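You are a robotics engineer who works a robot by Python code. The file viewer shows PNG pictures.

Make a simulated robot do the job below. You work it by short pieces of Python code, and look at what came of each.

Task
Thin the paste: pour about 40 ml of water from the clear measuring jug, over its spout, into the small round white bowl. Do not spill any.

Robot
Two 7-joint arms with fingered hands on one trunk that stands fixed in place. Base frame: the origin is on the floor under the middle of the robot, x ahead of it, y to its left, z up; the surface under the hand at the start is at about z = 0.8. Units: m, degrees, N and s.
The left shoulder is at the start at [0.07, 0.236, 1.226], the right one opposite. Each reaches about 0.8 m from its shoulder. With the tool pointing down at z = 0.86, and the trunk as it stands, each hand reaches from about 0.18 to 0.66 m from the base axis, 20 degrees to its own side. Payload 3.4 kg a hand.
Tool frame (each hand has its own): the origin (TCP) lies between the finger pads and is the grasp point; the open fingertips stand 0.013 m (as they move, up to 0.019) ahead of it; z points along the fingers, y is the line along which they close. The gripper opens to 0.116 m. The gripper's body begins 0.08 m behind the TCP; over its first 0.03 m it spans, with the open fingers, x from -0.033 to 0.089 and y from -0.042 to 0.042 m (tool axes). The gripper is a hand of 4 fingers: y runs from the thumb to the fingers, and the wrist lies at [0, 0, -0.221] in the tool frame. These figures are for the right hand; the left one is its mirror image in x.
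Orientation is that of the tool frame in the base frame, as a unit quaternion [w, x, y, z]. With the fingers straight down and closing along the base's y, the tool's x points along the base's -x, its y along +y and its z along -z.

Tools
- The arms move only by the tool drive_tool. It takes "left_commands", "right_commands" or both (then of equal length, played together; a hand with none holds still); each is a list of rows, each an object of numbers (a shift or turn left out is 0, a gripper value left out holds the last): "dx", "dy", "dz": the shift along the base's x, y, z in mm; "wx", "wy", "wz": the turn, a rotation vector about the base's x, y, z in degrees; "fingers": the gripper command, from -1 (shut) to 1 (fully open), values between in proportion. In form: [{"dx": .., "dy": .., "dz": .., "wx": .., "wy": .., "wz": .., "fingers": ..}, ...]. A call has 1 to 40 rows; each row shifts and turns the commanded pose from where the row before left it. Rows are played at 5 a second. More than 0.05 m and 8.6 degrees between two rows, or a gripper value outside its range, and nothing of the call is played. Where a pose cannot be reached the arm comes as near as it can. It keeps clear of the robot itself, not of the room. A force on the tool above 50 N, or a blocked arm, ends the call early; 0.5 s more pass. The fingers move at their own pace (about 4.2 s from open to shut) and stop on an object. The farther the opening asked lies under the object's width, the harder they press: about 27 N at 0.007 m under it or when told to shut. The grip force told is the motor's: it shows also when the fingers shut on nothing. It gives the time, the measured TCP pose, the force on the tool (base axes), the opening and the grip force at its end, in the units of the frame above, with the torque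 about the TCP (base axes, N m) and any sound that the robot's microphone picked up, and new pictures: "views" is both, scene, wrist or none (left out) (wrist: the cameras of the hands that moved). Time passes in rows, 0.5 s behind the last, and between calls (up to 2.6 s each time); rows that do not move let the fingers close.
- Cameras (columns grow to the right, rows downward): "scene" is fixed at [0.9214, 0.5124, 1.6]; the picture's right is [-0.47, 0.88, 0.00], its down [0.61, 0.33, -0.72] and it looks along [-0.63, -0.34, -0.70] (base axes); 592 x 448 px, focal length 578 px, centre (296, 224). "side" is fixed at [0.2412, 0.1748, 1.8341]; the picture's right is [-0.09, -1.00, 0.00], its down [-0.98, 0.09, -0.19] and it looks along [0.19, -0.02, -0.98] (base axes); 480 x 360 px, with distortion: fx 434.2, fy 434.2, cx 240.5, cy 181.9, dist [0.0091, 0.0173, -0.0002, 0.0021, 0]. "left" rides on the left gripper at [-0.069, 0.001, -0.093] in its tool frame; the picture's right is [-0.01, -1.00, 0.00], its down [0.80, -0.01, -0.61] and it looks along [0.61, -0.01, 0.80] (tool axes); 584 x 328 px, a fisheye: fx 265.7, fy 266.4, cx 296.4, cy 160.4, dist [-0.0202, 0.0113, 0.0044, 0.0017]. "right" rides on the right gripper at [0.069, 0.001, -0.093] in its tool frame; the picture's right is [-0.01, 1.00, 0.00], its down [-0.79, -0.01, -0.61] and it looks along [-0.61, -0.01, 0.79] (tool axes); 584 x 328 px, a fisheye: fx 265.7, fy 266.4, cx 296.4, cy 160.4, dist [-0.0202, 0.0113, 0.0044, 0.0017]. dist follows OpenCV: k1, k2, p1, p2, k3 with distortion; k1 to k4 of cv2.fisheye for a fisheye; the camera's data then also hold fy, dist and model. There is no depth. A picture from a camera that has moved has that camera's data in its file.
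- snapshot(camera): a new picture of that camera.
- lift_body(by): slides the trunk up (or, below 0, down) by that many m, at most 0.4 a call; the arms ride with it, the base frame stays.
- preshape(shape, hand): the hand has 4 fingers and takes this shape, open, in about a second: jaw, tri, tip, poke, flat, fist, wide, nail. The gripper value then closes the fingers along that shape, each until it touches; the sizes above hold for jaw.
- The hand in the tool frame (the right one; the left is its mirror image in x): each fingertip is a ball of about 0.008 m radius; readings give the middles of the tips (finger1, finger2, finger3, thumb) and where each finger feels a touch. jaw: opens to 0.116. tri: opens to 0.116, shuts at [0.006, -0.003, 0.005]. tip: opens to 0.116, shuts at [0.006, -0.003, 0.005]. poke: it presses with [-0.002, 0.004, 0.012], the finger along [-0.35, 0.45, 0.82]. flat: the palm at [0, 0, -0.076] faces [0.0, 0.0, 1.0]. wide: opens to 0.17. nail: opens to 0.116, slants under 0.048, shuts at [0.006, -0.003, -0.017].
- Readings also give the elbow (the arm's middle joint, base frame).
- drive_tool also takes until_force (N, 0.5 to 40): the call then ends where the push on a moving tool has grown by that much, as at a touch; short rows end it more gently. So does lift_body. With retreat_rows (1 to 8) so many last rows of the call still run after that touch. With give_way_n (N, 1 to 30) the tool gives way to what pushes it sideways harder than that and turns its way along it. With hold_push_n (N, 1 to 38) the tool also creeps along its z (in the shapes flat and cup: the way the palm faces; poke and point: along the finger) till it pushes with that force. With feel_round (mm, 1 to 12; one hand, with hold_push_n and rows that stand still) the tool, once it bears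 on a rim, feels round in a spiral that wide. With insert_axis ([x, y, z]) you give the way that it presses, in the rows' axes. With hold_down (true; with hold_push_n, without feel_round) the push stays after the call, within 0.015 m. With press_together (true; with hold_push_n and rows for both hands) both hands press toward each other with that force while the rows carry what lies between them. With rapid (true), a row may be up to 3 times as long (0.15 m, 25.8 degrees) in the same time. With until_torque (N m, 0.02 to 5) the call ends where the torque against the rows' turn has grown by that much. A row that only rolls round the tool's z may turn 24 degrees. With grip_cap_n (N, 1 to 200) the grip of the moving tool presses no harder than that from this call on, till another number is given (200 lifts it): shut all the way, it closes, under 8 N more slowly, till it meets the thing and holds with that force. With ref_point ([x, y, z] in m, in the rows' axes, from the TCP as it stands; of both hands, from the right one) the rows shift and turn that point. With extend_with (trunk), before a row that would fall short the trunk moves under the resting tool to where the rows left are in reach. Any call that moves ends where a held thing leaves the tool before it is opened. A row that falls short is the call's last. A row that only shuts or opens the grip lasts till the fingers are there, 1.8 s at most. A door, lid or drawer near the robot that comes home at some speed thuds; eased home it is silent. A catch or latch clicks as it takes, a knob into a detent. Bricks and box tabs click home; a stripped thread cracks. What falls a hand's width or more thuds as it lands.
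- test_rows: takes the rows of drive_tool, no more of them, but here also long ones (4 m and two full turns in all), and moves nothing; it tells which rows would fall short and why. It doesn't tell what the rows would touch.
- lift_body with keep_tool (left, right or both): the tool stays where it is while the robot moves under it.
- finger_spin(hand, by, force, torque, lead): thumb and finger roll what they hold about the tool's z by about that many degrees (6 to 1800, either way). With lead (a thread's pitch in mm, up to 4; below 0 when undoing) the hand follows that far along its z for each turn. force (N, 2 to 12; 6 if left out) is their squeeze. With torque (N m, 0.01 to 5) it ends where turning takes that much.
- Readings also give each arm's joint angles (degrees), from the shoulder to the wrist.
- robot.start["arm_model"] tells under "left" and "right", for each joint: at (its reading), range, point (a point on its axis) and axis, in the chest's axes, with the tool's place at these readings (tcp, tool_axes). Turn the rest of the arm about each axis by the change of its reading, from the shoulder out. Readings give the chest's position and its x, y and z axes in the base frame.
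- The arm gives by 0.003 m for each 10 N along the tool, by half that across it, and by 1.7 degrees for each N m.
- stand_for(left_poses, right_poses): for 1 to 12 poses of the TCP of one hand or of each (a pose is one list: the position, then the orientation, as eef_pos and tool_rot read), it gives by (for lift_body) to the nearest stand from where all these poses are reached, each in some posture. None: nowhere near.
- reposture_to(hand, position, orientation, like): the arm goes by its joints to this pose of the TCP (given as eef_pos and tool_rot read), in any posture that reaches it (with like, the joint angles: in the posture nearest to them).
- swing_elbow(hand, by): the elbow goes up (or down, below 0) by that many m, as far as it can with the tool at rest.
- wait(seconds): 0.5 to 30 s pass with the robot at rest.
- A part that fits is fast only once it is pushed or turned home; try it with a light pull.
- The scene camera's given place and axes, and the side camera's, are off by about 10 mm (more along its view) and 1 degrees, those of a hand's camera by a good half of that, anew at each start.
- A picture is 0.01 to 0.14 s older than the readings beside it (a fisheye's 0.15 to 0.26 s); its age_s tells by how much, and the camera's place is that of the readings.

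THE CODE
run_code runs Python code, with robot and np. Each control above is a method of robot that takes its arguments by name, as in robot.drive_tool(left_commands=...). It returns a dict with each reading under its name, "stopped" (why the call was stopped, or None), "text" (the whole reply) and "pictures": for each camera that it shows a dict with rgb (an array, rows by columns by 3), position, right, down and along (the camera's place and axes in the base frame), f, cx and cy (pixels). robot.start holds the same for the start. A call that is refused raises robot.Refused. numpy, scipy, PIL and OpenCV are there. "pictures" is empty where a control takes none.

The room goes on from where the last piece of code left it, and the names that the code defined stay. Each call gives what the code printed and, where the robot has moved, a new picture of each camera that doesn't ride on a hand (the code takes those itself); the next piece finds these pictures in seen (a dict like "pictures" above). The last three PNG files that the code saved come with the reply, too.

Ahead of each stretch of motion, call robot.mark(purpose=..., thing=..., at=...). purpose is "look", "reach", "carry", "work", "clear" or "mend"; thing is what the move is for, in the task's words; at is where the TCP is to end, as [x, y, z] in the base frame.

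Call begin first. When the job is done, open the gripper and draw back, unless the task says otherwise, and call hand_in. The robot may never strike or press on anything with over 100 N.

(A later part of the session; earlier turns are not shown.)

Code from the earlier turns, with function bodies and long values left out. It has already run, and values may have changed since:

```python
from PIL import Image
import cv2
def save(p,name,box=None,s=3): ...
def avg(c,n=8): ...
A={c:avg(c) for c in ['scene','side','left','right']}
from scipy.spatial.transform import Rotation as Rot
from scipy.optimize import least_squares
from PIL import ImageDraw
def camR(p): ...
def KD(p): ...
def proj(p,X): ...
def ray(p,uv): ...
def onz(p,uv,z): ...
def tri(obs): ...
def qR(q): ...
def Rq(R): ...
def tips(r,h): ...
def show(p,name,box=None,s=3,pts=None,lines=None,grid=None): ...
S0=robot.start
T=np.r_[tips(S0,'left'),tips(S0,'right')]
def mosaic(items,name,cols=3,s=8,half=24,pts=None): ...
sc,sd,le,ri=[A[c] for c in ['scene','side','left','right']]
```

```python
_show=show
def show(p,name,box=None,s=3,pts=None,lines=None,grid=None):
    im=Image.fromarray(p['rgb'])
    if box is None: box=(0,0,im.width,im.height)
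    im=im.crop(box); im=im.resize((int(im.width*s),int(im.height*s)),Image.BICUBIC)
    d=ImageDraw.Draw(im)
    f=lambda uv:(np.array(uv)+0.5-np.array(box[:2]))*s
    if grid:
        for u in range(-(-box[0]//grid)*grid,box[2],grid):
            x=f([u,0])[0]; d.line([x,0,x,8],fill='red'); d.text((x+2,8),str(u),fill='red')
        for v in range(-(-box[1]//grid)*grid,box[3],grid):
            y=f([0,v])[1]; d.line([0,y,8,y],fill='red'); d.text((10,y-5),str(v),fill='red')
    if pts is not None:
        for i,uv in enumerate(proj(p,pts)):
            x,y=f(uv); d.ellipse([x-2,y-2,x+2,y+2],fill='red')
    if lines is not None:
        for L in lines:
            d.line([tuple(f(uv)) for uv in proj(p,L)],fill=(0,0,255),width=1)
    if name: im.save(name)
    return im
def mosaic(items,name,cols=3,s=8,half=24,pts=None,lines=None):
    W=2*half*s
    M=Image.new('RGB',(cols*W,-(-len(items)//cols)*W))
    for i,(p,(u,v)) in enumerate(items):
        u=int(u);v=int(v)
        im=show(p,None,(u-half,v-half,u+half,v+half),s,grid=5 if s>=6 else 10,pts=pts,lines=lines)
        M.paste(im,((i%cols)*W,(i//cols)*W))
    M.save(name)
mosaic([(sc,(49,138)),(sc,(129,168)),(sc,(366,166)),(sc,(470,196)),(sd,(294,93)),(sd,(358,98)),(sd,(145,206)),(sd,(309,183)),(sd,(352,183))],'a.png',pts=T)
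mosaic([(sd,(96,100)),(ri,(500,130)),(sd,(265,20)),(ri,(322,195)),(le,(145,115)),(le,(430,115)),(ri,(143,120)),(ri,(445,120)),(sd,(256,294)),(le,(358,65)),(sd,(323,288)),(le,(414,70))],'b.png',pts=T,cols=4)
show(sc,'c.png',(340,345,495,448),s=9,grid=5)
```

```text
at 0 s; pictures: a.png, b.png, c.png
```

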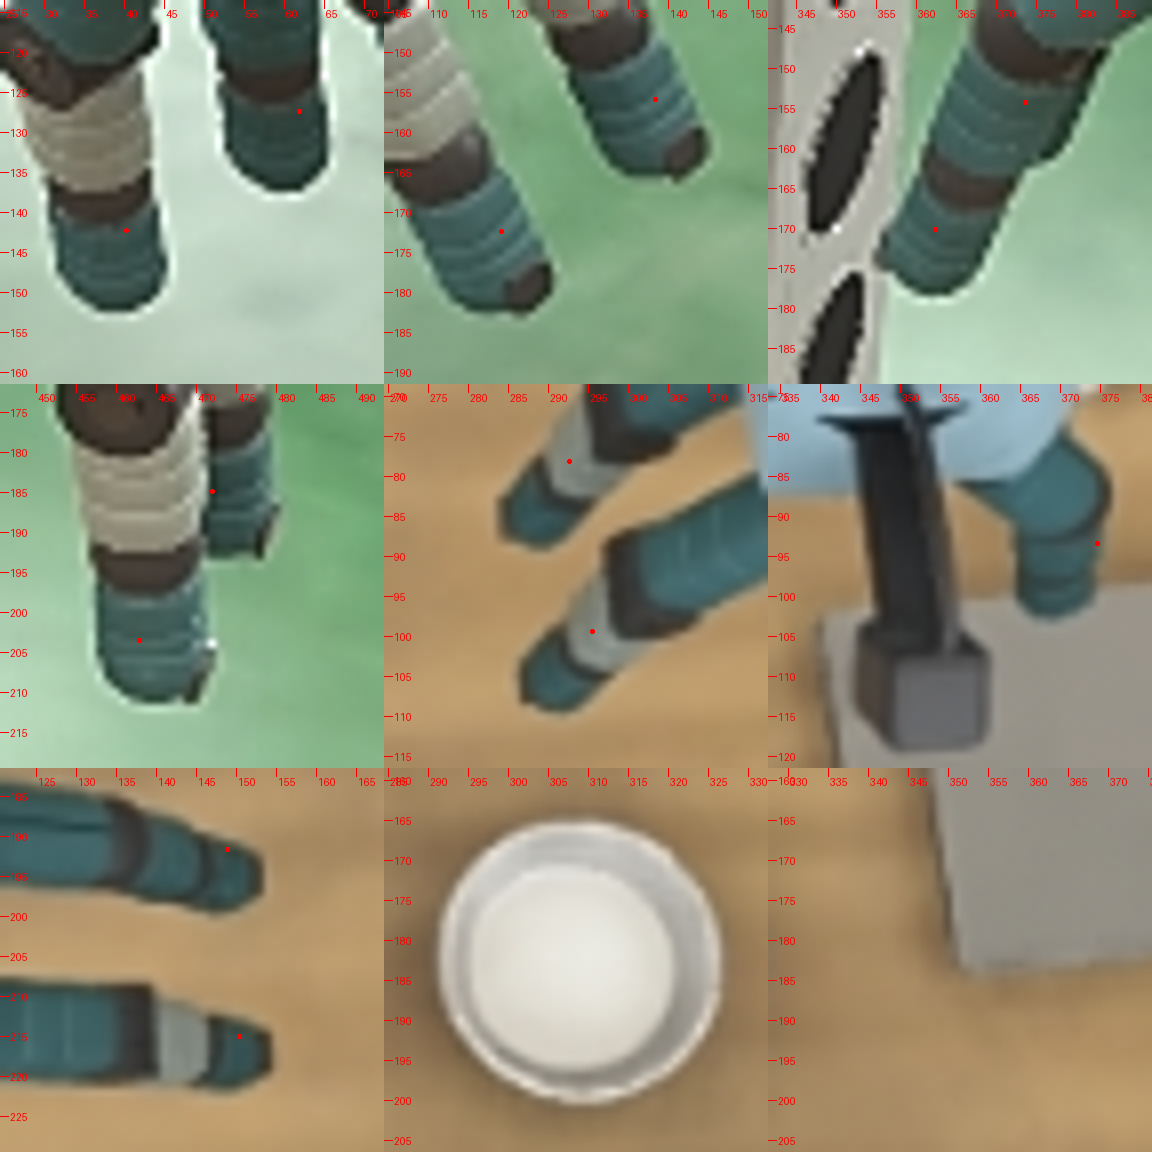

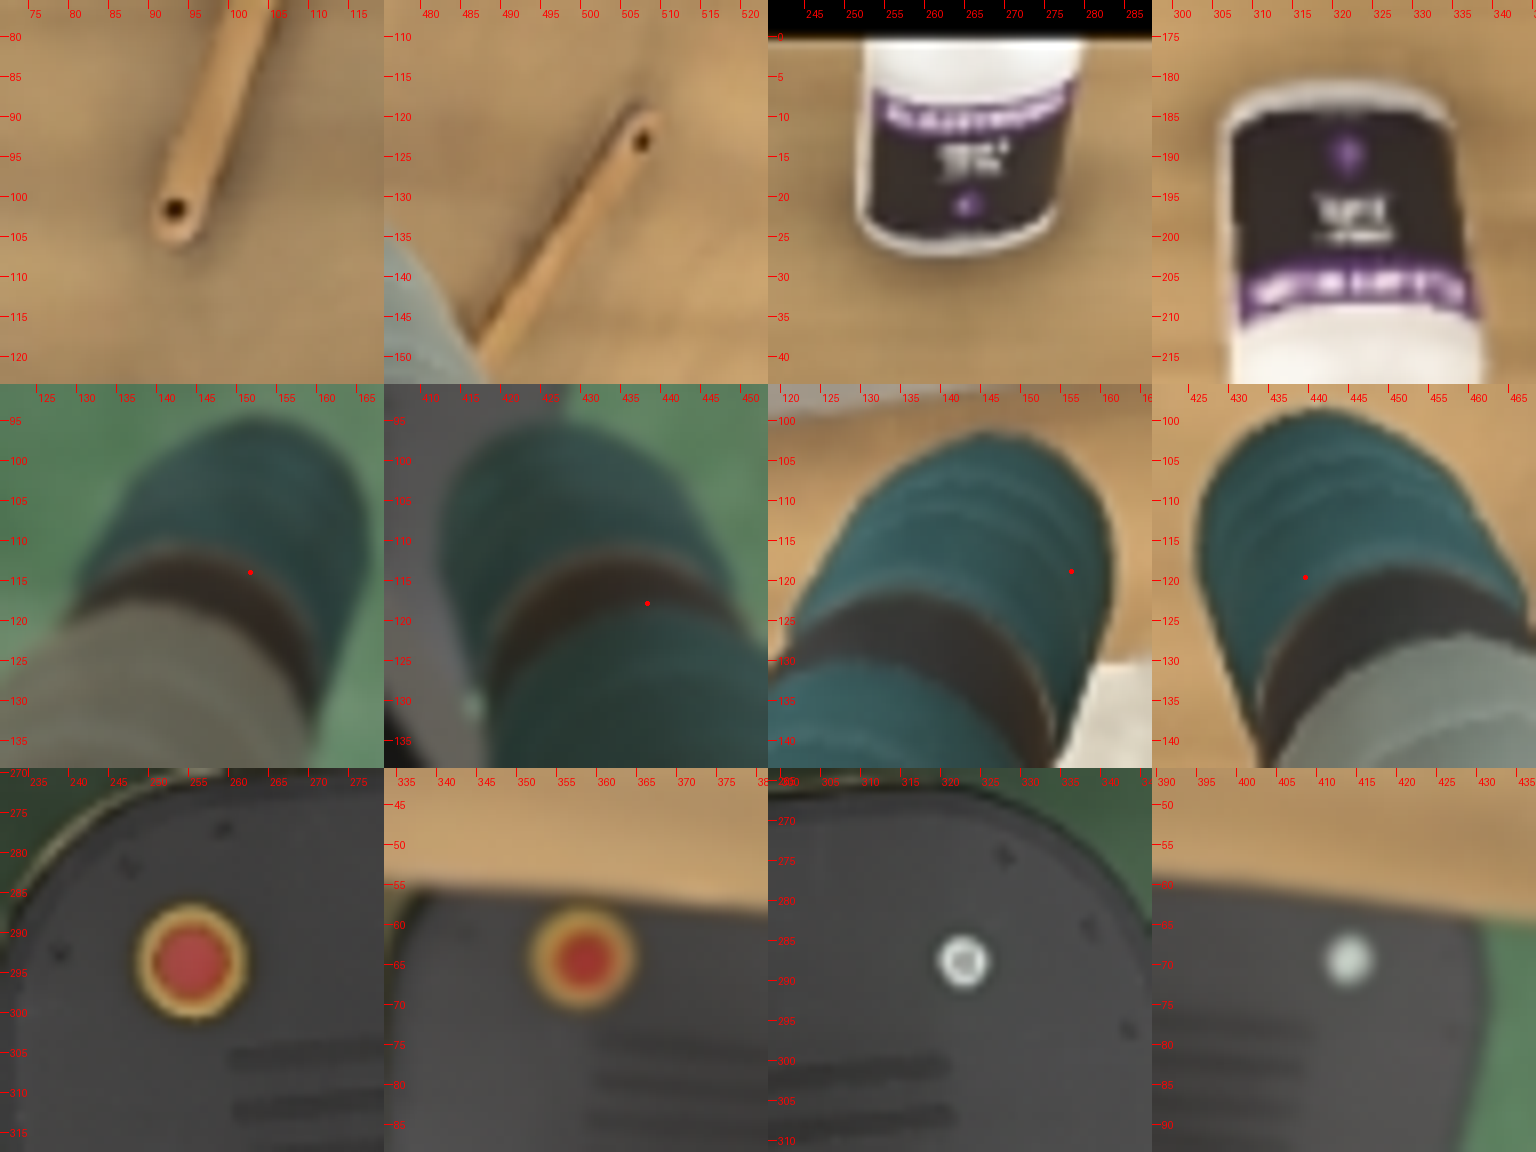

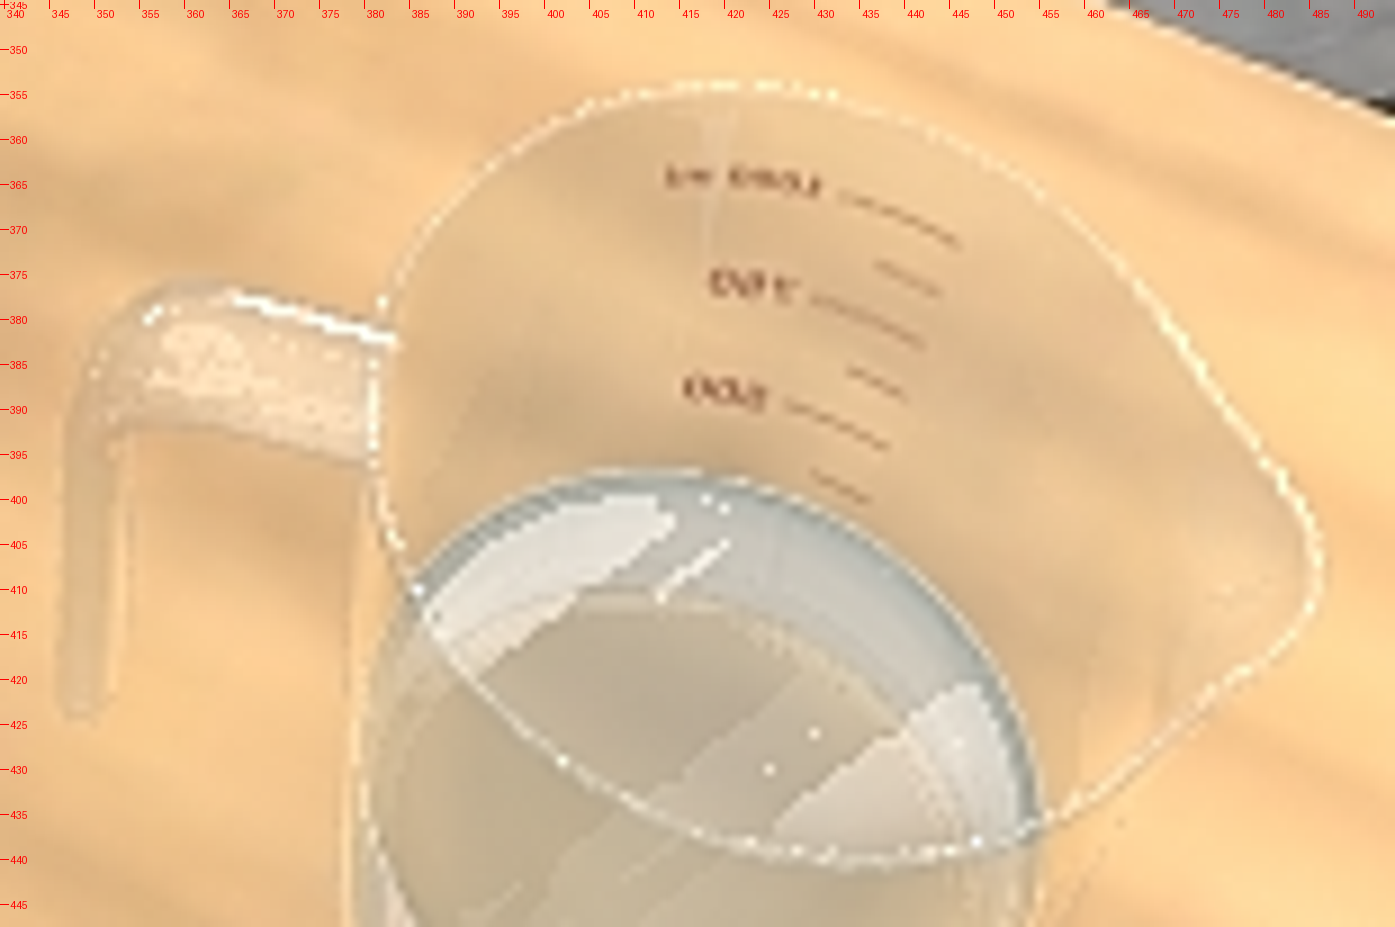

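```python
cams={'sc':sc,'sd':sd,'le':le,'ri':ri}
tipobs=[('sc',6,(37.7,146)),('sc',7,(58.5,131)),('sc',5,(116.5,176)),('sc',4,(136.3,159.5)),('sc',3,(362.3,172)),('sc',0,(464.5,204.5)),('sc',1,(473.3,187)),
('sd',5,(288.7,84.3)),('sd',4,(291.2,104.8)),('sd',7,(369.3,98)),('sd',3,(148.3,194.7)),('sd',2,(149.3,217)),
('le',0,(151,110)),('le',3,(428.5,111)),('le',1,(169.3,170.5)),('le',2,(409.5,170.5)),('ri',7,(146,117)),('ri',4,(442,114.5)),('ri',6,(168,180.5)),('ri',5,(421,179))]
feats={'A':{'sc':(127.5,254.7),'sd':(351.6,183.5),'le':(530.8,39)},
'B':{'sc':(44.2,336.5),'sd':(340,102.8),'ri':(231.5,88.6)},
'C':{'sc':(13.5,205.2),'sd':(474,173.3),'ri':(80.6,7.2)},
'brush':{'sd':(93.4,101.6),'ri':(507.7,123)},
'glue':{'sd':(265.5,21),'ri':(322,189.6)},
'estop':{'sd':(255.5,293.6),'le':(358.2,64.2)},
'light':{'sd':(322.9,287.5),'le':(414.2,69.4)},
'stool':{'sc':(461,308.9),'le':(271.3,131)},
'bowl':{'sc':(169.4,270.5),'sd':(308.9,182.6),'le':(505.2,24)}}
def corr(p,x):
    # x: shift and rotation in the camera's own axes
    R=camR(p); q=dict(p)
    q['position']=np.array(p['position'])+x[:3]@R
    R2=Rot.from_rotvec(x[3:6]).as_matrix()@R
    q['right'],q['down'],q['along']=R2
    return q
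cn=list(cams); fn=list(feats)
def unpack(x):
    C={c:corr(cams[c],x[6*i:6*i+6]) for i,c in enumerate(cn)}
    F={f:x[24+3*i:27+3*i] for i,f in enumerate(fn)}
    return C,F
def res(x):
    C,F=unpack(x); r=[]
    for i,c in enumerate(cn):
        k=1 if i<2 else 0.55
        r+=list(x[6*i:6*i+3]/(np.array([.006,.006,.012])*k)); r+=list(x[6*i+3:6*i+6]/(np.radians(.65)*k))
    for c,i,uv in tipobs: r+=list((proj(C[c],T[i])[0]-uv)/(0.9 if c in('sc','sd') else 2.5))
    for f in fn:
        for c,uv in feats[f].items(): r+=list((proj(C[c],F[f])[0]-uv)/0.5)
    r+=[(F['A'][2]-F['B'][2])/.001,(F['A'][2]-F['C'][2])/.001]
    return np.array(r)
x0=np.r_[np.zeros(24),np.concatenate([tri([(cams[c],uv) for c,uv in feats[f].items()])[0] for f in fn])]
s=least_squares(res,x0,x_scale=0.01)
C,F=unpack(s.x); XC={c:s.x[6*i:6*i+6] for i,c in enumerate(['scene','side','left','right'])}
np.set_printoptions(precision=4,suppress=True,linewidth=150)
print(s.cost,len(s.fun)); 
for c in XC: print(c,XC[c][:3]*1000,np.degrees(XC[c][3:]))
print(F); print(np.round(s.fun,1))
# jug
def px(pts,box,s): return np.array(pts,float)/s+np.array(box[:2])-0.5
rim_sc=px([(373,400),(383,302),(430,222),(500,158),(590,105),(700,86),(830,95),(930,133),(398,545),(420,590),(490,697),(562,761),(640,805),(750,843),(860,860),(975,842)],(340,345),9)
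rim_sd=px([(290,182),(360,143),(440,132),(520,148),(590,197),(640,260),(670,370),(655,440),(600,530),(540,580)],(40,110),9)
rim_ri=px([(715,373),(660,450),(620,530),(595,630),(588,720)],(484,15),9)
wat_sc=px([(660,468),(560,478),(480,515),(420,570),(375,670),(362,780),(385,890),(780,493),(880,555),(970,645),(1020,735),(1038,820)],(340,345),9)
wat_sd=px([(470,300),(550,278),(620,290),(690,340),(730,410),(738,470),(720,545),(670,605)],(40,110),9)
wat_ri=px([(480,215),(550,245),(590,320),(595,400),(580,480),(545,560),(400,630),(345,590),(320,500),(325,400),(360,305),(420,240)],(484,15),9)
def fitcirc(obs,z0):
    def f(x):
        return np.concatenate([np.linalg.norm(onz(p,uv,x[2])[:,:2]-x[:2],axis=1)-x[3] for p,uv in obs])
    c=onz(obs[0][0],obs[0][1],z0).mean(0)
    s=least_squares(f,[c[0],c[1],z0,.05]); return s.x,np.round(s.fun*1000,1)
print(fitcirc([(C['sc'],rim_sc),(C['sd'],rim_sd),(C['ri'],rim_ri)],.95))
print(fitcirc([(C['sc'],wat_sc),(C['sd'],wat_sd),(C['ri'],wat_ri)],.85))
```

```text
13.805461061188264 110
scene [ 2.0208 -1.3678  7.2675] [-0.1716  0.1212 -0.3896]
side [  2.3113  -4.5774 -15.4791] [-0.0503 -0.1884 -0.0337]
left [ 1.6175  4.019  -4.8139] [-0.0787 -0.6228 -0.1636]
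right [1.8985 1.371  5.4064] [-0.3051 -0.261  -0.2135]
{'A': array([ 0.4125, -0.1182,  0.808 ]), 'B': array([ 0.6217, -0.1184,  0.8087]), 'C': array([ 0.4121, -0.4174,  0.8076]), 'brush': array([0.6792, 0.5039, 0.8086]), 'glue': array([0.8517, 0.0509, 0.8272]), 'estop': array([0.1377, 0.1236, 0.2573]), 'light': array([ 0.138 , -0.1181,  0.2567]), 'stool': array([-0.0533,  0.4493,  0.4524]), 'bowl': array([ 0.4217, -0.011 ,  0.8281])}
[ 0.3 -0.2  0.6 -0.3  0.2 -0.6  0.4 -0.8 -1.3 -0.1 -0.3 -0.1  0.5  1.2 -0.7 -0.2 -1.7 -0.5  0.6  0.4  0.8 -0.9 -0.7 -0.6 -0.4  0.2  0.7  0.1  0.2
 -0.  -0.1 -0.4  0.1  0.  -0.3  0.6 -0.1 -1.   0.1 -0.9  0.4 -0.6 -0.5  0.5 -0.4 -0.1  0.2  0.7  0.2 -0.7 -0.5 -0.   0.4  0.4 -0.3  0.8  0.1 -0.3
 -0.6  0.4 -0.   0.3  0.3  0.4  0.5 -0.3  0.2  0.5  0.7 -0.9 -0.2  0.7  1.2 -0.3  0.7 -1.   0.1 -0.6 -0.5  0.1 -0.2  0.4 -0.   0.1 -0.   0.1 -0.3
  0.2 -0.2  0.2 -0.1  0.2  0.2 -0.2 -0.   0.   0.  -0.  -0.2  0.1 -0.3  0.2 -0.1  0.3 -0.2 -0.6 -0.   0.7 -0.7  0.4]
(array([0.5125, 0.4786, 0.9455, 0.0587]), array([-0.1,  0.9,  0.3, -0.3,  0.4, -0.2, -0.4, -1.7,  0.2,  0. ,  1. ,  1.1,  0.7,  0.3,  0.5, -0.4, -1.1,  0.3,  0.2, -0.1, -1.6, -1.1,  0.9,
        0.9,  1.3,  1.9, -0.3, -1. , -0.4, -1.3, -1.2]))
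(array([0.5126, 0.4778, 0.8514, 0.0502]), array([-0.4,  0.1,  0.1,  0.1, -0.4,  0.8,  2.6, -0.8, -2.1, -1.6, -0.7, -0.2, -0.7, -0.3, -0.9, -1.7, -1.1, -0. ,  1.4,  1.4,  0.9,  0.1,  0.4,
        0.2,  0.9,  2.7, -0.5, -0.3, -1.3, -0.2,  0.9,  0.5]))
at 0 s; pictures: none, as the robot has not moved
```

```python
JC=np.array([0.5125,0.4784]); ZR=0.9455
sp=px([(930,133),(1000,166),(1060,208),(1110,256),(1165,322),(1215,392),(1265,462),(1300,510),(1318,550),(1320,580),(1308,612),(1270,655),(1215,692),(1165,735),(1110,783),(1035,825)],(340,345),9)
X=onz(C['sc'],sp,ZR)[:,:2]-JC
print(np.c_[np.degrees(np.arctan2(X[:,1],X[:,0])),np.linalg.norm(X,axis=1),X])
# handle
for nm,o in {'root_near':[('sc',(383,382)),('sd',tuple(px([(675,350)],(40,110),9)[0]))],
 'root_far':[('sc',(381,396)),('sd',tuple(px([(655,275)],(40,110),9)[0]))],
 'end':[('sc',(348.5,422)),('sd',tuple(px([(905,392)],(40,110),9)[0])),('ri',tuple(px([(135,430)],(484,15),9)[0]))]}.items():
    Y,e=tri([(C[c],uv) for c,uv in o]); d=Y[:2]-JC
    print(nm,Y,e,np.degrees(np.arctan2(d[1],d[0])),np.linalg.norm(d))
bot_ri=px([(350,168),(290,195),(235,260),(203,340),(200,420),(218,490)],(484,15),9)
bot_sd=px([(740,385),(770,440),(780,500),(765,570),(720,630)],(40,110),9)
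bot_sc=px([(470,625),(540,600),(620,592),(700,603),(780,635),(860,695),(920,765),(950,830)],(340,345),9)
print(fitcirc([(C['sc'],bot_sc),(C['sd'],bot_sd),(C['ri'],bot_ri)],.80))
b_sc=px([(540,178),(700,207),(790,272),(830,375),(800,500),(700,605),(560,672),(430,690),(280,668),(180,585),(148,470),(180,365),(270,262),(400,198)],(135,240),14)
b_sd=np.array([(308.9+17.7*np.cos(a),182.6+17.7*np.sin(a)) for a in np.arange(8)*np.pi/4])
b_le=np.array([(506,1.7),(521.3,22),(504.5,46.3),(489.3,24)])
print(fitcirc([(C['sc'],b_sc),(C['sd'],b_sd),(C['le'],b_le)],.83))
p_sc=px([(550,332),(680,360),(745,430),(757,490),(420,355),(320,420),(268,510),(268,600)],(135,240),14)
p_sd=np.array([(307.7+12.9*np.cos(a),183.4+12.9*np.sin(a)) for a in np.arange(8)*np.pi/4])
p_le=np.array([(511.7,21),(500,38.3),(509,10),(508,33)])
print(fitcirc([(C['sc'],p_sc),(C['sd'],p_sd),(C['le'],p_le)],.81))
print('table edge',onz(C['sd'],[(60,254),(200,241),(300,233),(470,218)],0.802),onz(C['sc'],[(41,177),(280,270),(590,396)],0.802))
print('left things',onz(C['le'],[(88,27),(120,1),(79,42),(72,0)],0.805))
print('brush',onz(C['sd'],[(93,105),(118,32)],0.805))
def circ(c,z,r,n=60): 
    a=np.linspace(0,2*np.pi,n); return np.c_[c[0]+r*np.cos(a),c[1]+r*np.sin(a),np.full(n,z)]
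L=[circ(JC,ZR,.0587),circ(JC,.851,.0502),circ(JC,.802,.047)]
mosaic([(C['sc'],(415,400)),(C['sd'],(100,160)),(C['ri'],(535,70))],'a.png',s=4,half=75,lines=L)
```

```text
[[179.4736   0.057   -0.057    0.0005]
 [168.8225   0.0574  -0.0563   0.0111]
 [158.791    0.0575  -0.0536   0.0208]
 [149.2122   0.0573  -0.0492   0.0293]
 [137.3254   0.0578  -0.0425   0.0392]
 [125.8529   0.0597  -0.035    0.0484]
 [115.6743   0.0637  -0.0276   0.0574]
 [109.6319   0.0674  -0.0227   0.0635]
 [104.9122   0.0696  -0.0179   0.0672]
 [101.254    0.07    -0.0137   0.0686]
 [ 96.8995   0.0689  -0.0083   0.0684]
 [ 89.8006   0.0656   0.0002   0.0656]
 [ 81.6856   0.0612   0.0088   0.0605]
 [ 72.3887   0.0591   0.0179   0.0563]
 [ 61.799    0.0588   0.0278   0.0518]
 [ 49.7358   0.0588   0.038    0.0448]]
root_near [0.5155 0.421  0.9333] [array([ 0.2, -0. ]), array([ 0.1, -0.1])] -87.0505244482106 0.057489212187247715
root_far [0.5349 0.4257 0.9325] [array([-0.1,  0. ]), array([-0.,  0.])] -66.98428012732985 0.05720752790236803
end [0.5329 0.3885 0.8299] [array([ 1.4, -0.9]), array([-0.3, -1.5]), array([-0.8, -1.3])] -77.21641967353446 0.09218929914067467
(array([0.5111, 0.4759, 0.8093, 0.0489]), array([ 0.4,  0.2,  0.2,  0.3,  0.3, -0.1,  0.1, -0.3, -0.4, -1. , -0.7, -0. ,  0.1, -0.1, -0.7, -0.3,  1. ,  0.5,  0.5]))
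(array([ 0.4214, -0.0108,  0.83  ,  0.043 ]), array([-0.1,  0.4,  0.5, -0. ,  0. , -0. ,  0.2,  0.3,  1.1,  0.1, -0.6, -0.7,  0.2,  0.3, -0.7, -0.6,  0.5,  0.6, -0.8, -1.3, -0.3,  0.1,  0.8,
        1. , -0.3, -0.5]))
(array([ 0.4222, -0.0103,  0.8141,  0.0317]), array([-0.3,  0.4,  0.1, -0. , -0.1, -0.4, -0.9, -0.2, -0.1, -0.1,  0.5,  0.4, -0.6, -1. , -0.1,  0.4,  0.1,  0.3,  2.3, -0.6]))
table edge [[ 0.306   0.5947  0.802 ]
 [ 0.307   0.2608  0.802 ]
 [ 0.305   0.02    0.802 ]
 [ 0.3052 -0.3909  0.802 ]] [[ 0.3154 -0.4419  0.802 ]
 [ 0.3092  0.15    0.802 ]
 [ 0.3131  0.6876  0.802 ]]
left things [[0.406  0.7693 0.805 ]
 [0.4371 0.6811 0.805 ]
 [0.3817 0.8032 0.805 ]
 [0.4691 0.7993 0.805 ]]
brush [[0.6719 0.5063 0.805 ]
 [0.8676 0.4358 0.805 ]]
at 0 s; pictures: a.png
```

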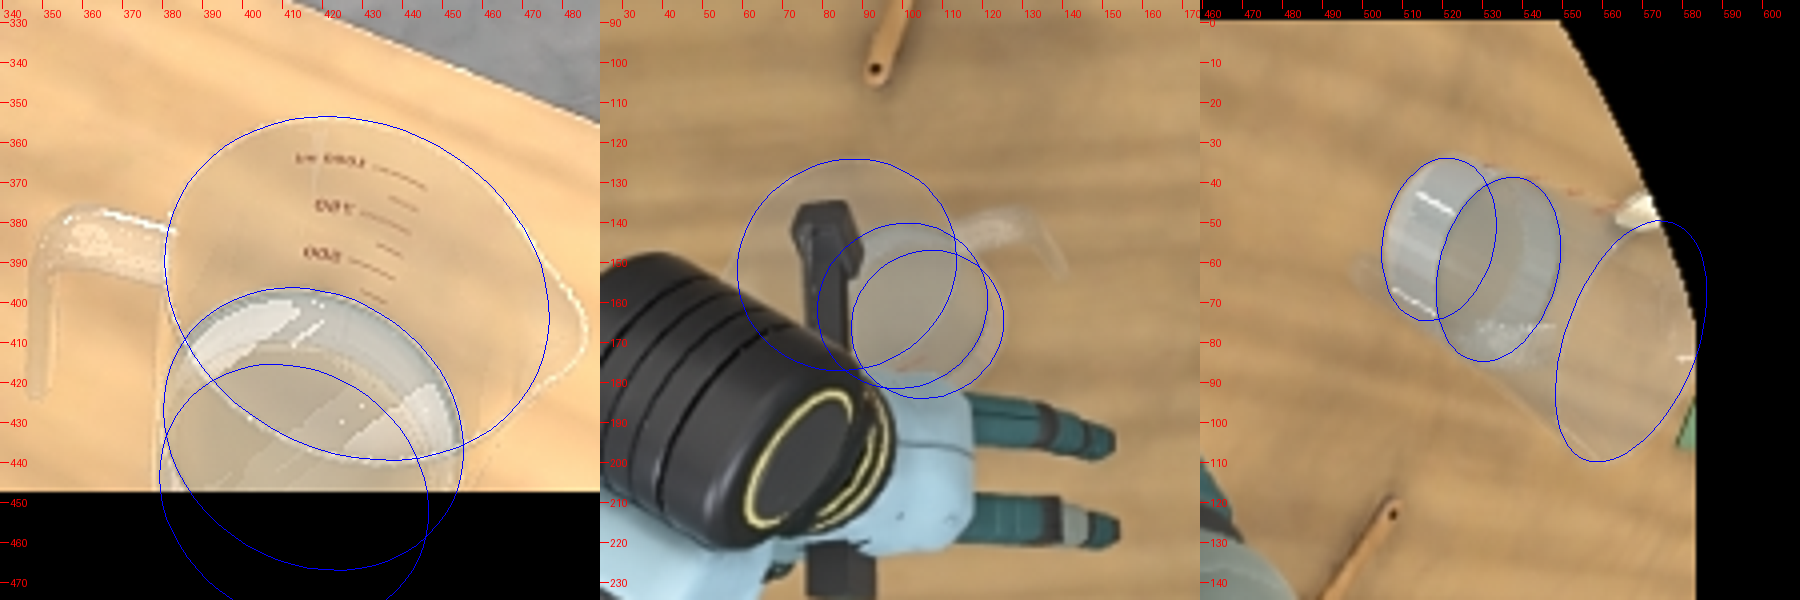

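```python
AM=S0['arm_model']['left']
CP=np.array(S0['chest position']); CA=np.array(S0['chest axes']).T
def fk(q,AM=AM,CP=CP):
    R=np.eye(3); t=np.zeros(3); pts=[]
    for i in range(7):
        a=np.array(AM['axis'][i]); a/=np.linalg.norm(a); p=np.array(AM['point'][i])
        pts.append(R@p+t)
        Ri=Rot.from_rotvec(a*np.radians(q[i]-AM['at'][i])).as_matrix()
        t=R@(p-Ri@p)+t; R=R@Ri
    return CP+CA@(R@np.array(AM['tcp'])+t), CA@R@np.array(AM['tool_axes']).T, CP+np.array(pts)@CA.T
q0=np.array(S0['left_joint angles']); print(fk(q0))
lo,hi=np.array(AM['range']).T
def ik(p,R,qs,w=0.0005):
    def f(q):
        a,b,_=fk(q); return np.r_[(a-p)*10,Rot.from_matrix(b@R.T).as_rotvec()*2,(q-qs)*w]
    s=least_squares(f,np.clip(qs,lo+.01,hi-.01),bounds=(lo,hi)); return s.x,np.linalg.norm(s.fun[:6])
def Rh(az,pitch=0):
    a=np.radians(az); z=np.array([np.cos(a),np.sin(a),0]); x=np.array([0,0,-1.]); y=np.cross(z,x)
    return Rot.from_rotvec(y*np.radians(pitch)).as_matrix()@np.c_[x,y,z]
def dirv(az): return np.array([np.cos(np.radians(az)),np.sin(np.radians(az)),0])
def rows_from(poses,p0,R0,fing=None):
    rows=[]
    for i,(p,R) in enumerate(poses):
        d=(p-p0)*1000; w=np.degrees(Rot.from_matrix(R@R0.T).as_rotvec())
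        r=dict(zip(['dx','dy','dz','wx','wy','wz'],[float(v) for v in np.r_[d,w]]))
        if fing is not None and fing[i] is not None: r['fingers']=float(fing[i])
        rows.append(r); p0,R0=p,R
    return rows
p0=np.array(S0['left_eef_pos']); R0=qR(S0['left_tool_rot'])
BC=np.array([0.4216,-0.0107])
G=np.r_[JC,0.882]; Rg=Rh(13)
lip_t=np.array([-(ZR-G[2]),0.070,0])
def pour_pose(psi,tilt,lip):
    R=Rh(psi-90); R=Rot.from_rotvec(-R[:,2]*np.radians(tilt)).as_matrix()@R
    return lip-R@lip_t,R
for psi in (10,25,45):
    lip=np.r_[BC,0.872]-0.01*dirv(psi)
    W=[(G-0.11*dirv(13)+[0,0,.02],Rg),(G,Rg),(G+[0,0,.05],Rg),pour_pose(psi,0,lip+[0,0,.125]),pour_pose(psi,40,lip+[0,0,.04]),pour_pose(psi,62,lip)]
    print(psi,robot.test_rows(left_commands=rows_from(W,p0,R0))['text'])
    q=q0; pp,RR=p0,R0
    for p,R in W:
        for t in np.linspace(0,1,9)[1:]:
            q,e=ik(pp+(p-pp)*t,Rot.from_rotvec(Rot.from_matrix(R@RR.T).as_rotvec()*t).as_matrix()@RR,q)
        pp,RR=p,R
        print(np.round(p,3),np.round(q),round(e,4),fk(q)[2][3],fk(q)[2][5])
```

```text
(array([0.3507, 0.3768, 1.1415]), array([[-1.    ,  0.001 ,  0.0023],
       [ 0.001 ,  1.    , -0.0004],
       [-0.0023, -0.0004, -1.    ]]), array([[0.0716, 0.1689, 1.2245],
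       [0.0716, 0.2358, 1.2245],
       [0.0755, 0.3177, 1.2218],
       [0.1099, 0.5081, 1.2288],
       [0.196 , 0.4827, 1.2756],
       [0.3502, 0.3769, 1.3629],
       [0.3503, 0.3769, 1.3079]]))
10 left hand would fall short: row 1, 2, 3, 4, 5, 6 (row 1: joint 4 at its end (1 is at the shoulder); short by 0.159 m and 57.0 degrees; another posture of the arm reaches the last pose; with extend_with the robot looks for a place from which the rows are in reach)
left fingertips at the last pose, as now bent (base frame): [[0.371, -0.026, 0.856], [0.338, -0.031, 0.838], [0.277, -0.042, 0.954], [0.31, -0.036, 0.972]]
[0.405 0.454 0.902] [ 121.  147. -147.  118.   13.    7.  124.] 0.6838 [-0.105   0.3978  1.0898] [0.173  0.4617 0.9824]
[0.512 0.478 0.882] [ 147.  147. -147.   95.  -45.   26.  172.] 1.1139 [-0.0275  0.3978  1.0256] [0.2359 0.5378 0.9626]
[0.512 0.478 0.932] [ 144.  147. -147.  104.  -41.   17.  172.] 0.8719 [-0.0402  0.3978  1.0325] [0.2393 0.5101 0.9858]
[ 0.343 -0.025  0.934] [  81.   37. -142.  111.   71.   49.   78.] 0.0002 [0.2936 0.388  1.168 ] [0.3044 0.1935 0.9335]
[ 0.319 -0.029  0.908] [  78.   33. -145.  109.   75.   53.  112.] 0.0001 [0.2994 0.3716 1.1519] [0.2803 0.1892 0.9084]
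[ 0.324 -0.028  0.904] [  79.   31. -147.  108.   76.   55.  135.] 0.0 [0.3044 0.364  1.1538] [0.2857 0.1902 0.904 ]
25 left hand would fall short: row 1, 2, 3, 4, 5, 6 (row 1: joint 4 at its end (1 is at the shoulder); short by 0.159 m and 57.0 degrees; another posture of the arm reaches the last pose; with extend_with the robot looks for a place from which the rows are in reach)
left fingertips at the last pose, as now bent (base frame): [[0.376, -0.038, 0.856], [0.346, -0.052, 0.838], [0.29, -0.079, 0.954], [0.32, -0.064, 0.972]]
[0.405 0.454 0.902] [ 121.  147. -147.  118.   13.    7.  124.] 0.6838 [-0.105   0.3978  1.0898] [0.173  0.4617 0.9824]
[0.512 0.478 0.882] [ 147.  147. -147.   95.  -45.   26.  172.] 1.1139 [-0.0275  0.3978  1.0256] [0.2359 0.5378 0.9626]
[0.512 0.478 0.932] [ 144.  147. -147.  104.  -41.   17.  172.] 0.8719 [-0.0402  0.3978  1.0325] [0.2393 0.5101 0.9858]
[ 0.349 -0.045  0.934] [ -0.  42. -54. 116. -17.  11. 130.] 0.0004 [0.0875 0.4004 1.0048] [0.2555 0.1561 0.9335]
[ 0.327 -0.055  0.908] [ -1.  40. -58. 113.  -1.  13. 150.] 0.0 [0.0819 0.394  0.9998] [0.2334 0.1458 0.9084]
[ 0.332 -0.053  0.904] [  2.  41. -61. 112.   9.  14. 164.] 0.0 [0.0941 0.3977 1.0033] [0.2384 0.1481 0.904 ]
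45 left hand would fall short: row 1, 2, 3, 4, 5, 6 (row 1: joint 4 at its end (1 is at the shoulder); short by 0.159 m and 57.0 degrees; another posture of the arm reaches the last pose; with extend_with the robot looks for a place from which the rows are in reach)
left fingertips at the last pose, as now bent (base frame): [[0.388, -0.052, 0.856], [0.364, -0.075, 0.838], [0.32, -0.119, 0.954], [0.344, -0.095, 0.972]]
[0.405 0.454 0.902] [ 121.  147. -147.  118.   13.    7.  124.] 0.6838 [-0.105   0.3978  1.0898] [0.173  0.4617 0.9824]
[0.512 0.478 0.882] [ 147.  147. -147.   95.  -45.   26.  172.] 1.1139 [-0.0275  0.3978  1.0256] [0.2359 0.5378 0.9626]
[0.512 0.478 0.932] [ 144.  147. -147.  104.  -41.   17.  172.] 0.8719 [-0.0402  0.3978  1.0325] [0.2393 0.5101 0.9858]
[ 0.365 -0.067  0.934] [-22.  18. -41. 116. -36.   2. 124.] 0.0002 [-0.0085  0.3004  0.9695] [0.2085 0.0893 0.9335]
[ 0.348 -0.085  0.908] [-25.  13. -42. 111. -19.   6. 142.] 0.0 [-0.0223  0.2807  0.97  ] [0.1912 0.072  0.9084]
[ 0.352 -0.081  0.904] [-23.  15. -42. 110.  -7.   7. 154.] 0.0 [-0.0148  0.2873  0.9686] [0.1951 0.0759 0.904 ]
at 0 s; pictures: scene, side
```

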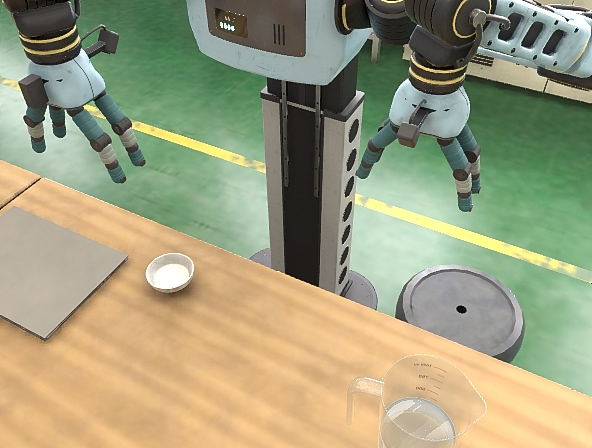

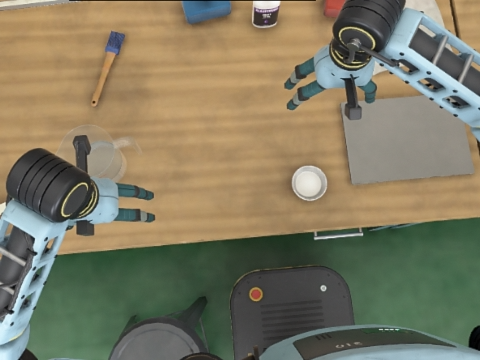

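```python
SH=fk(q0)[2][1]
def swivel(q):
    P_=fk(q)[2]; w=P_[5]-SH; w/=np.linalg.norm(w); e=P_[3]-SH; e-=w*(e@w)
    dn=np.array([0,0,-1.]); dn-=w*(dn@w); dn/=np.linalg.norm(dn); out=np.cross(w,dn)
    return np.degrees(np.arctan2(e@out,e@dn))
def iks(p,R,sw,qs):
    def f(q):
        a,b,_=fk(q); return np.r_[(a-p)*10,Rot.from_matrix(b@R.T).as_rotvec()*2,np.radians((swivel(q)-sw+180)%360-180)]
    s=least_squares(f,qs); q=(s.x+180)%360-180
    return q,np.linalg.norm(s.fun)
def flip(q):
    q=q.copy(); q[4]+=180; q[5]*=-1; q[6]+=180; return (q+180)%360-180
print('start swivel',swivel(q0))
lipf=lambda psi: np.r_[BC,0.872]-0.01*dirv(psi)
keys={'pre':(G-0.11*dirv(13)+[0,0,.02],Rg),'grasp':(G,Rg),'mid':(np.array([.45,.22,.93]),Rh(-30))}
for psi in (10,30,50):
    keys['up%d'%psi]=pour_pose(psi,0,lipf(psi)+[0,0,.11]); keys['pour%d'%psi]=pour_pose(psi,62,lipf(psi))
for k,(p,R) in keys.items():
    print(k)
    for sw in (0,20,40,60,80,100):
        q,e=iks(p,R,sw,np.array([0,40,-30,100,90,-30,100.]))
        ok=lambda q:'ok' if np.all((q>lo)&(q<hi)) else '--'
        print('  ',sw,np.round(q),ok(q),np.round(flip(q)[4:]),ok(flip(q)),round(e,3),np.round(fk(q)[2][3],2))
```

```text
start swivel 75.16210986396402
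pre
   0 [-15. -21.  52. 109. -83.  42. 170.] ok [ 97. -42. -10.] ok 0.0 [0.02 0.16 0.97]
   20 [-28.  -9.  38. 109. -63.  28. 162.] ok [117. -28. -18.] ok 0.0 [-0.04  0.21  0.97]
   40 [-37.   6.  27. 109. -22.  17. 132.] ok [158. -17. -48.] ok 0.0 [-0.07  0.28  0.99]
   60 [-44.  21.  18. 109.  40.  19.  80.] ok [-140.  -19. -100.] ok 0.0 [-0.08  0.34  1.02]
   80 [-49.  38.  10. 109.  71.  32.  60.] ok [-109.  -32. -120.] ok 0.0 [-0.07  0.41  1.06]
   100 [-51.  55.   1. 109.  87.  47.  55.] ok [ -93.  -47. -125.] ok 0.0 [-0.03  0.46  1.1 ]
grasp
   0 [ -5.  -4.  40.  89. -76.  28. 164.] ok [104. -28. -16.] ok 0.0 [0.07 0.24 0.95]
   20 [-13.   8.  27.  89. -45.  17. 147.] ok [135. -17. -33.] ok 0.0 [0.04 0.29 0.96]
   40 [-18.  22.  15.  89.  19.  13.  96.] ok [-161.  -13.  -84.] ok 0.0 [0.02 0.34 0.98]
   60 [ -21.   36.    2.   89. -115.  -23. -116.] ok [65. 23. 64.] ok 0.0 [0.02 0.4  1.01]
   80 [-19.  51. -13.  89.  86.  36.  57.] ok [ -94.  -36. -123.] ok 0.0 [0.04 0.44 1.05]
   100 [ -8.  64. -36.  89. 100.  49.  58.] ok [ -80.  -49. -122.] ok 0.0 [0.08 0.47 1.09]
mid
   0 [-23. -11.  25. 114.  91. -57.  -2.] ok [-89.  57. 178.] -- 0.0 [-0.01  0.19  0.97]
   20 [-29.   5.  15. 114. 105. -41.  -5.] ok [-75.  41. 175.] -- 0.0 [-0.04  0.27  0.97]
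   40 [-32.  22.   6. 114. 127. -27. -17.] ok [-53.  27. 163.] ok 0.0 [-0.04  0.34  1.  ]
   60 [-33.  40.  -4. 114.  -6.  18. 126.] ok [174. -18. -54.] -- 0.0 [-0.02  0.41  1.03]
   80 [-28.  57. -17. 114.  45.  24.  84.] ok [-135.  -24.  -96.] ok 0.0 [0.02 0.46 1.07]
   100 [ -6.  72. -47. 114.  72.  38.  68.] ok [-108.  -38. -112.] ok 0.0 [0.08 0.49 1.12]
up10
   0 [-20.   3. -10. 108.  91. -70.  -2.] ok [-89.  70. 178.] -- 0.0 [0.01 0.25 0.96]
   20 [-15.  20. -21. 108. 105. -54.  -4.] ok [-75.  54. 176.] -- 0.0 [0.03 0.32 0.97]
   40 [ -6.  34. -36. 108. 123. -40. -13.] ok [-57.  40. 167.] ok 0.0 [0.07 0.38 0.99]
   60 [ 10.  46. -58. 108. 152. -30. -33.] ok [-28.  30. 147.] ok 0.0 [0.12 0.42 1.02]
   80 [  35.   51.  -87.  108. -167.  -28.  -64.] -- [ 13.  28. 116.] ok 0.0 [0.18 0.43 1.07]
   100 [  60.   48. -117.  108.   48.   36.   90.] ok [-132.  -36.  -90.] ok 0.0 [0.24 0.42 1.11]
pour10
   0 [-23.   5. -11. 108.  92. -68.  56.] ok [ -88.   68. -124.] ok 0.0 [-0.01  0.25  0.96]
   20 [-17.  21. -23. 108. 107. -53.  53.] ok [ -73.   53. -127.] ok 0.0 [0.02 0.32 0.97]
   40 [ -8.  35. -39. 108. 126. -39.  44.] ok [ -54.   39. -136.] ok 0.0 [0.06 0.38 0.99]
   60 [  9.  46. -61. 107. 157. -29.  23.] ok [ -23.   29. -157.] ok 0.0 [0.12 0.42 1.02]
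   80 [  34.   51.  -90.  107. -162.  -29.   -9.] ok [ 18.  29. 171.] ok 0.0 [0.18 0.43 1.06]
   100 [  58.   46. -119.  107. -130.  -37.  -33.] ok [ 50.  37. 147.] ok 0.0 [0.24 0.42 1.1 ]
up30
   0 [-25.  13. -26. 114.  97. -31.  -9.] ok [-83.  31. 171.] ok 0.0 [-0.02  0.29  0.97]
   20 [-15.  28. -39. 114. -58.  16. 158.] ok [122. -16. -22.] ok 0.0 [0.03 0.35 0.98]
   40 [  0.  40. -58. 114.  24.  10.  87.] ok [-156.  -10.  -93.] ok 0.0 [0.09 0.39 1.  ]
   60 [ 23.  46. -83. 114.  73.  23.  49.] ok [-107.  -23. -131.] ok 0.0 [0.16 0.41 1.03]
   80 [  47.   44. -110.  114.   89.   39.   44.] ok [ -91.  -39. -136.] ok 0.0 [0.22 0.4  1.07]
   100 [  67.   34. -132.  114.  100.   55.   46.] ok [ -80.  -55. -134.] ok 0.0 [0.28 0.37 1.11]
pour30
   0 [-25.  16. -30. 112. 105. -27.  45.] ok [ -75.   27. -135.] ok 0.0 [-0.02  0.3   0.97]
   20 [-14.  30. -45. 112. 142. -13.  19.] ok [ -38.   13. -161.] ok 0.0 [0.03 0.35 0.98]
   40 [  3.  40. -65. 112.  43.  14. 129.] ok [-137.  -14.  -51.] ok 0.0 [0.1  0.39 1.  ]
   60 [ 26.  44. -91. 112.  76.  28. 107.] ok [-104.  -28.  -73.] ok 0.0 [0.17 0.4  1.03]
   80 [  49.   40. -116.  112.   91.   44.  104.] ok [-89. -44. -76.] ok 0.0 [0.23 0.39 1.07]
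   100 [  66.   29. -136.  112.  102.   59.  106.] ok [-78. -59. -74.] ok 0.0 [0.29 0.35 1.1 ]
up50
   0 [ -16.   20.  -49.  112. -106.  -13. -164.] ok [74. 13. 16.] ok 0.0 [0.02 0.31 0.97]
   20 [ -0.  29. -66. 112.  92.  28.  11.] ok [ -88.  -28. -169.] ok 0.0 [0.08 0.35 0.97]
   40 [ 19.  33. -86. 112. 102.  44.  14.] ok [ -78.  -44. -166.] ok 0.0 [0.15 0.36 0.99]
   60 [  40.   31. -107.  112.  111.   59.   19.] ok [ -69.  -59. -161.] ok 0.0 [0.22 0.35 1.03]
   80 [  57.   23. -126.  112.  120.   73.   27.] ok [ -60.  -73. -153.] ok 0.0 [0.28 0.32 1.07]
   100 [  70.   12. -140.  112.  131.   86.   36.] ok [ -49.  -86. -144.] ok 0.0 [0.32 0.27 1.11]
pour50
   0 [-14.  20. -55. 108.  72.  18.  81.] ok [-108.  -18.  -99.] ok 0.0 [0.03 0.31 0.96]
   20 [  3.  27. -72. 108.  90.  33.  75.] ok [ -90.  -33. -105.] ok 0.0 [0.09 0.34 0.97]
   40 [ 22.  30. -92. 108. 101.  48.  78.] ok [ -79.  -48. -102.] ok 0.0 [0.16 0.35 0.99]
   60 [  41.   26. -112.  108.  111.   63.   83.] ok [-69. -63. -97.] ok 0.0 [0.23 0.33 1.02]
   80 [  56.   18. -128.  108.  121.   77.   90.] ok [-59. -77. -90.] ok 0.0 [0.28 0.3  1.06]
   100 [  69.    6. -142.  108.  133.   89.   99.] ok [-47. -89. -81.] ok 0.0 [0.32 0.25 1.1 ]
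at 0 s; pictures: none, as the robot has not moved
```

```python
PRE=G-0.125*dirv(13)+[0,0,.03]
qpre,e=iks(PRE,Rg,75,np.array([-47,34,12,109,65,29,63.])); print(PRE,qpre,e)
path=[]
for t in np.linspace(0,1,17)[1:]:
    q=q0+(qpre-q0)*t; p,R,J=fk(q); path.append((p,R))
    print(round(t,2),p,R[:,2],'wrist',J[5],'elb',J[3],'d',round(np.linalg.norm(p[:2]-JC),3))
psi=30; lip=lipf(psi)
W=path+[(G,Rg),(G+[0,0,.05],Rg),pour_pose(psi,0,lip+[0,0,.125]),pour_pose(psi,40,lip+[0,0,.04]),pour_pose(psi,62,lip)]
r=robot.test_rows(left_commands=rows_from(W,p0,R0)); print(r)
```

```text
[0.3907 0.4503 0.912 ] [-51.2752  30.394   15.2226 112.771   61.8609  26.8575  64.7382] 6.968770733613992e-09
0.06 [0.3841 0.3488 1.1179] [ 0.0805 -0.1007 -0.9917] wrist [0.3662 0.3711 1.3374] elb [0.1221 0.5059 1.2144] d 0.182
0.12 [0.4137 0.3204 1.0961] [ 0.1553 -0.2071 -0.9659] wrist [0.3793 0.3662 1.31  ] elb [0.1311 0.5029 1.1976] d 0.186
0.19 [0.4399 0.2932 1.0767] [ 0.2283 -0.3129 -0.9219] wrist [0.3893 0.3625 1.2808] elb [0.1366 0.4991 1.1788] d 0.199
0.25 [0.4629 0.2689 1.0598] [ 0.3017 -0.4108 -0.8604] wrist [0.3961 0.3599 1.2503] elb [0.1383 0.4944 1.1587] d 0.215
0.31 [0.483  0.2491 1.0452] [ 0.3775 -0.4936 -0.7835] wrist [0.3994 0.3583 1.2186] elb [0.1359 0.4888 1.1381] d 0.231
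0.38 [0.5004 0.2351 1.0323] [ 0.4573 -0.5548 -0.6951] wrist [0.3992 0.3579 1.1862] elb [0.1295 0.4825 1.1177] d 0.244
0.44 [0.515  0.2282 1.0203] [ 0.5413 -0.5889 -0.6002] wrist [0.3952 0.3586 1.1532] elb [0.119  0.4754 1.0981] d 0.25
0.5 [0.5263 0.2291 1.0086] [ 0.6283 -0.5926 -0.5041] wrist [0.3872 0.3604 1.1202] elb [0.1047 0.4675 1.0802] d 0.25
0.56 [0.5337 0.2381 0.9962] [ 0.7154 -0.5642 -0.4121] wrist [0.3753 0.3631 1.0874] elb [0.0868 0.4589 1.0645] d 0.241
0.62 [0.5359 0.2549 0.9827] [ 0.7986 -0.5045 -0.3283] wrist [0.3591 0.3666 1.0554] elb [0.0658 0.4496 1.0517] d 0.225
0.69 [0.5319 0.2788 0.9682] [ 0.8727 -0.4164 -0.2551] wrist [0.3387 0.371  1.0247] elb [0.0422 0.4397 1.0423] d 0.201
0.75 [0.5205 0.3086 0.9531] [ 0.9326 -0.305  -0.193 ] wrist [0.314  0.3761 0.9958] elb [0.0166 0.429  1.0368] d 0.17
0.81 [0.5008 0.3426 0.9384] [ 0.9742 -0.1769 -0.1403] wrist [0.2851 0.3817 0.9695] elb [-0.0104  0.4178  1.0354] d 0.136
0.88 [0.4723 0.3789 0.9255] [ 0.9948 -0.0401 -0.0936] wrist [0.2521 0.3878 0.9462] elb [-0.038   0.406   1.0383] d 0.107
0.94 [0.4353 0.4155 0.9161] [ 0.9941  0.0968 -0.0483] wrist [0.2152 0.3941 0.9268] elb [-0.0655  0.3936  1.0458] d 0.1
1.0 [0.3907 0.4503 0.912 ] [0.9744 0.225  0.    ] wrist [0.175  0.4005 0.912 ] elb [-0.0921  0.3807  1.0577] d 0.125
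{'stopped': None, 'text': 'every row is in reach\nleft fingertips at the last pose, as now bent (base frame): [[0.379, -0.042, 0.856], [0.35, -0.059, 0.838], [0.296, -0.09, 0.955], [0.325, -0.073, 0.972]]', 'every row is in reach': '', 'left fingertips at the last pose, as now bent (base frame)': [[0.379, -0.042, 0.856], [0.35, -0.059, 0.838], [0.296, -0.09, 0.955], [0.325, -0.073, 0.972]], 'pictures': {}}
at 0 s; pictures: scene, side
```

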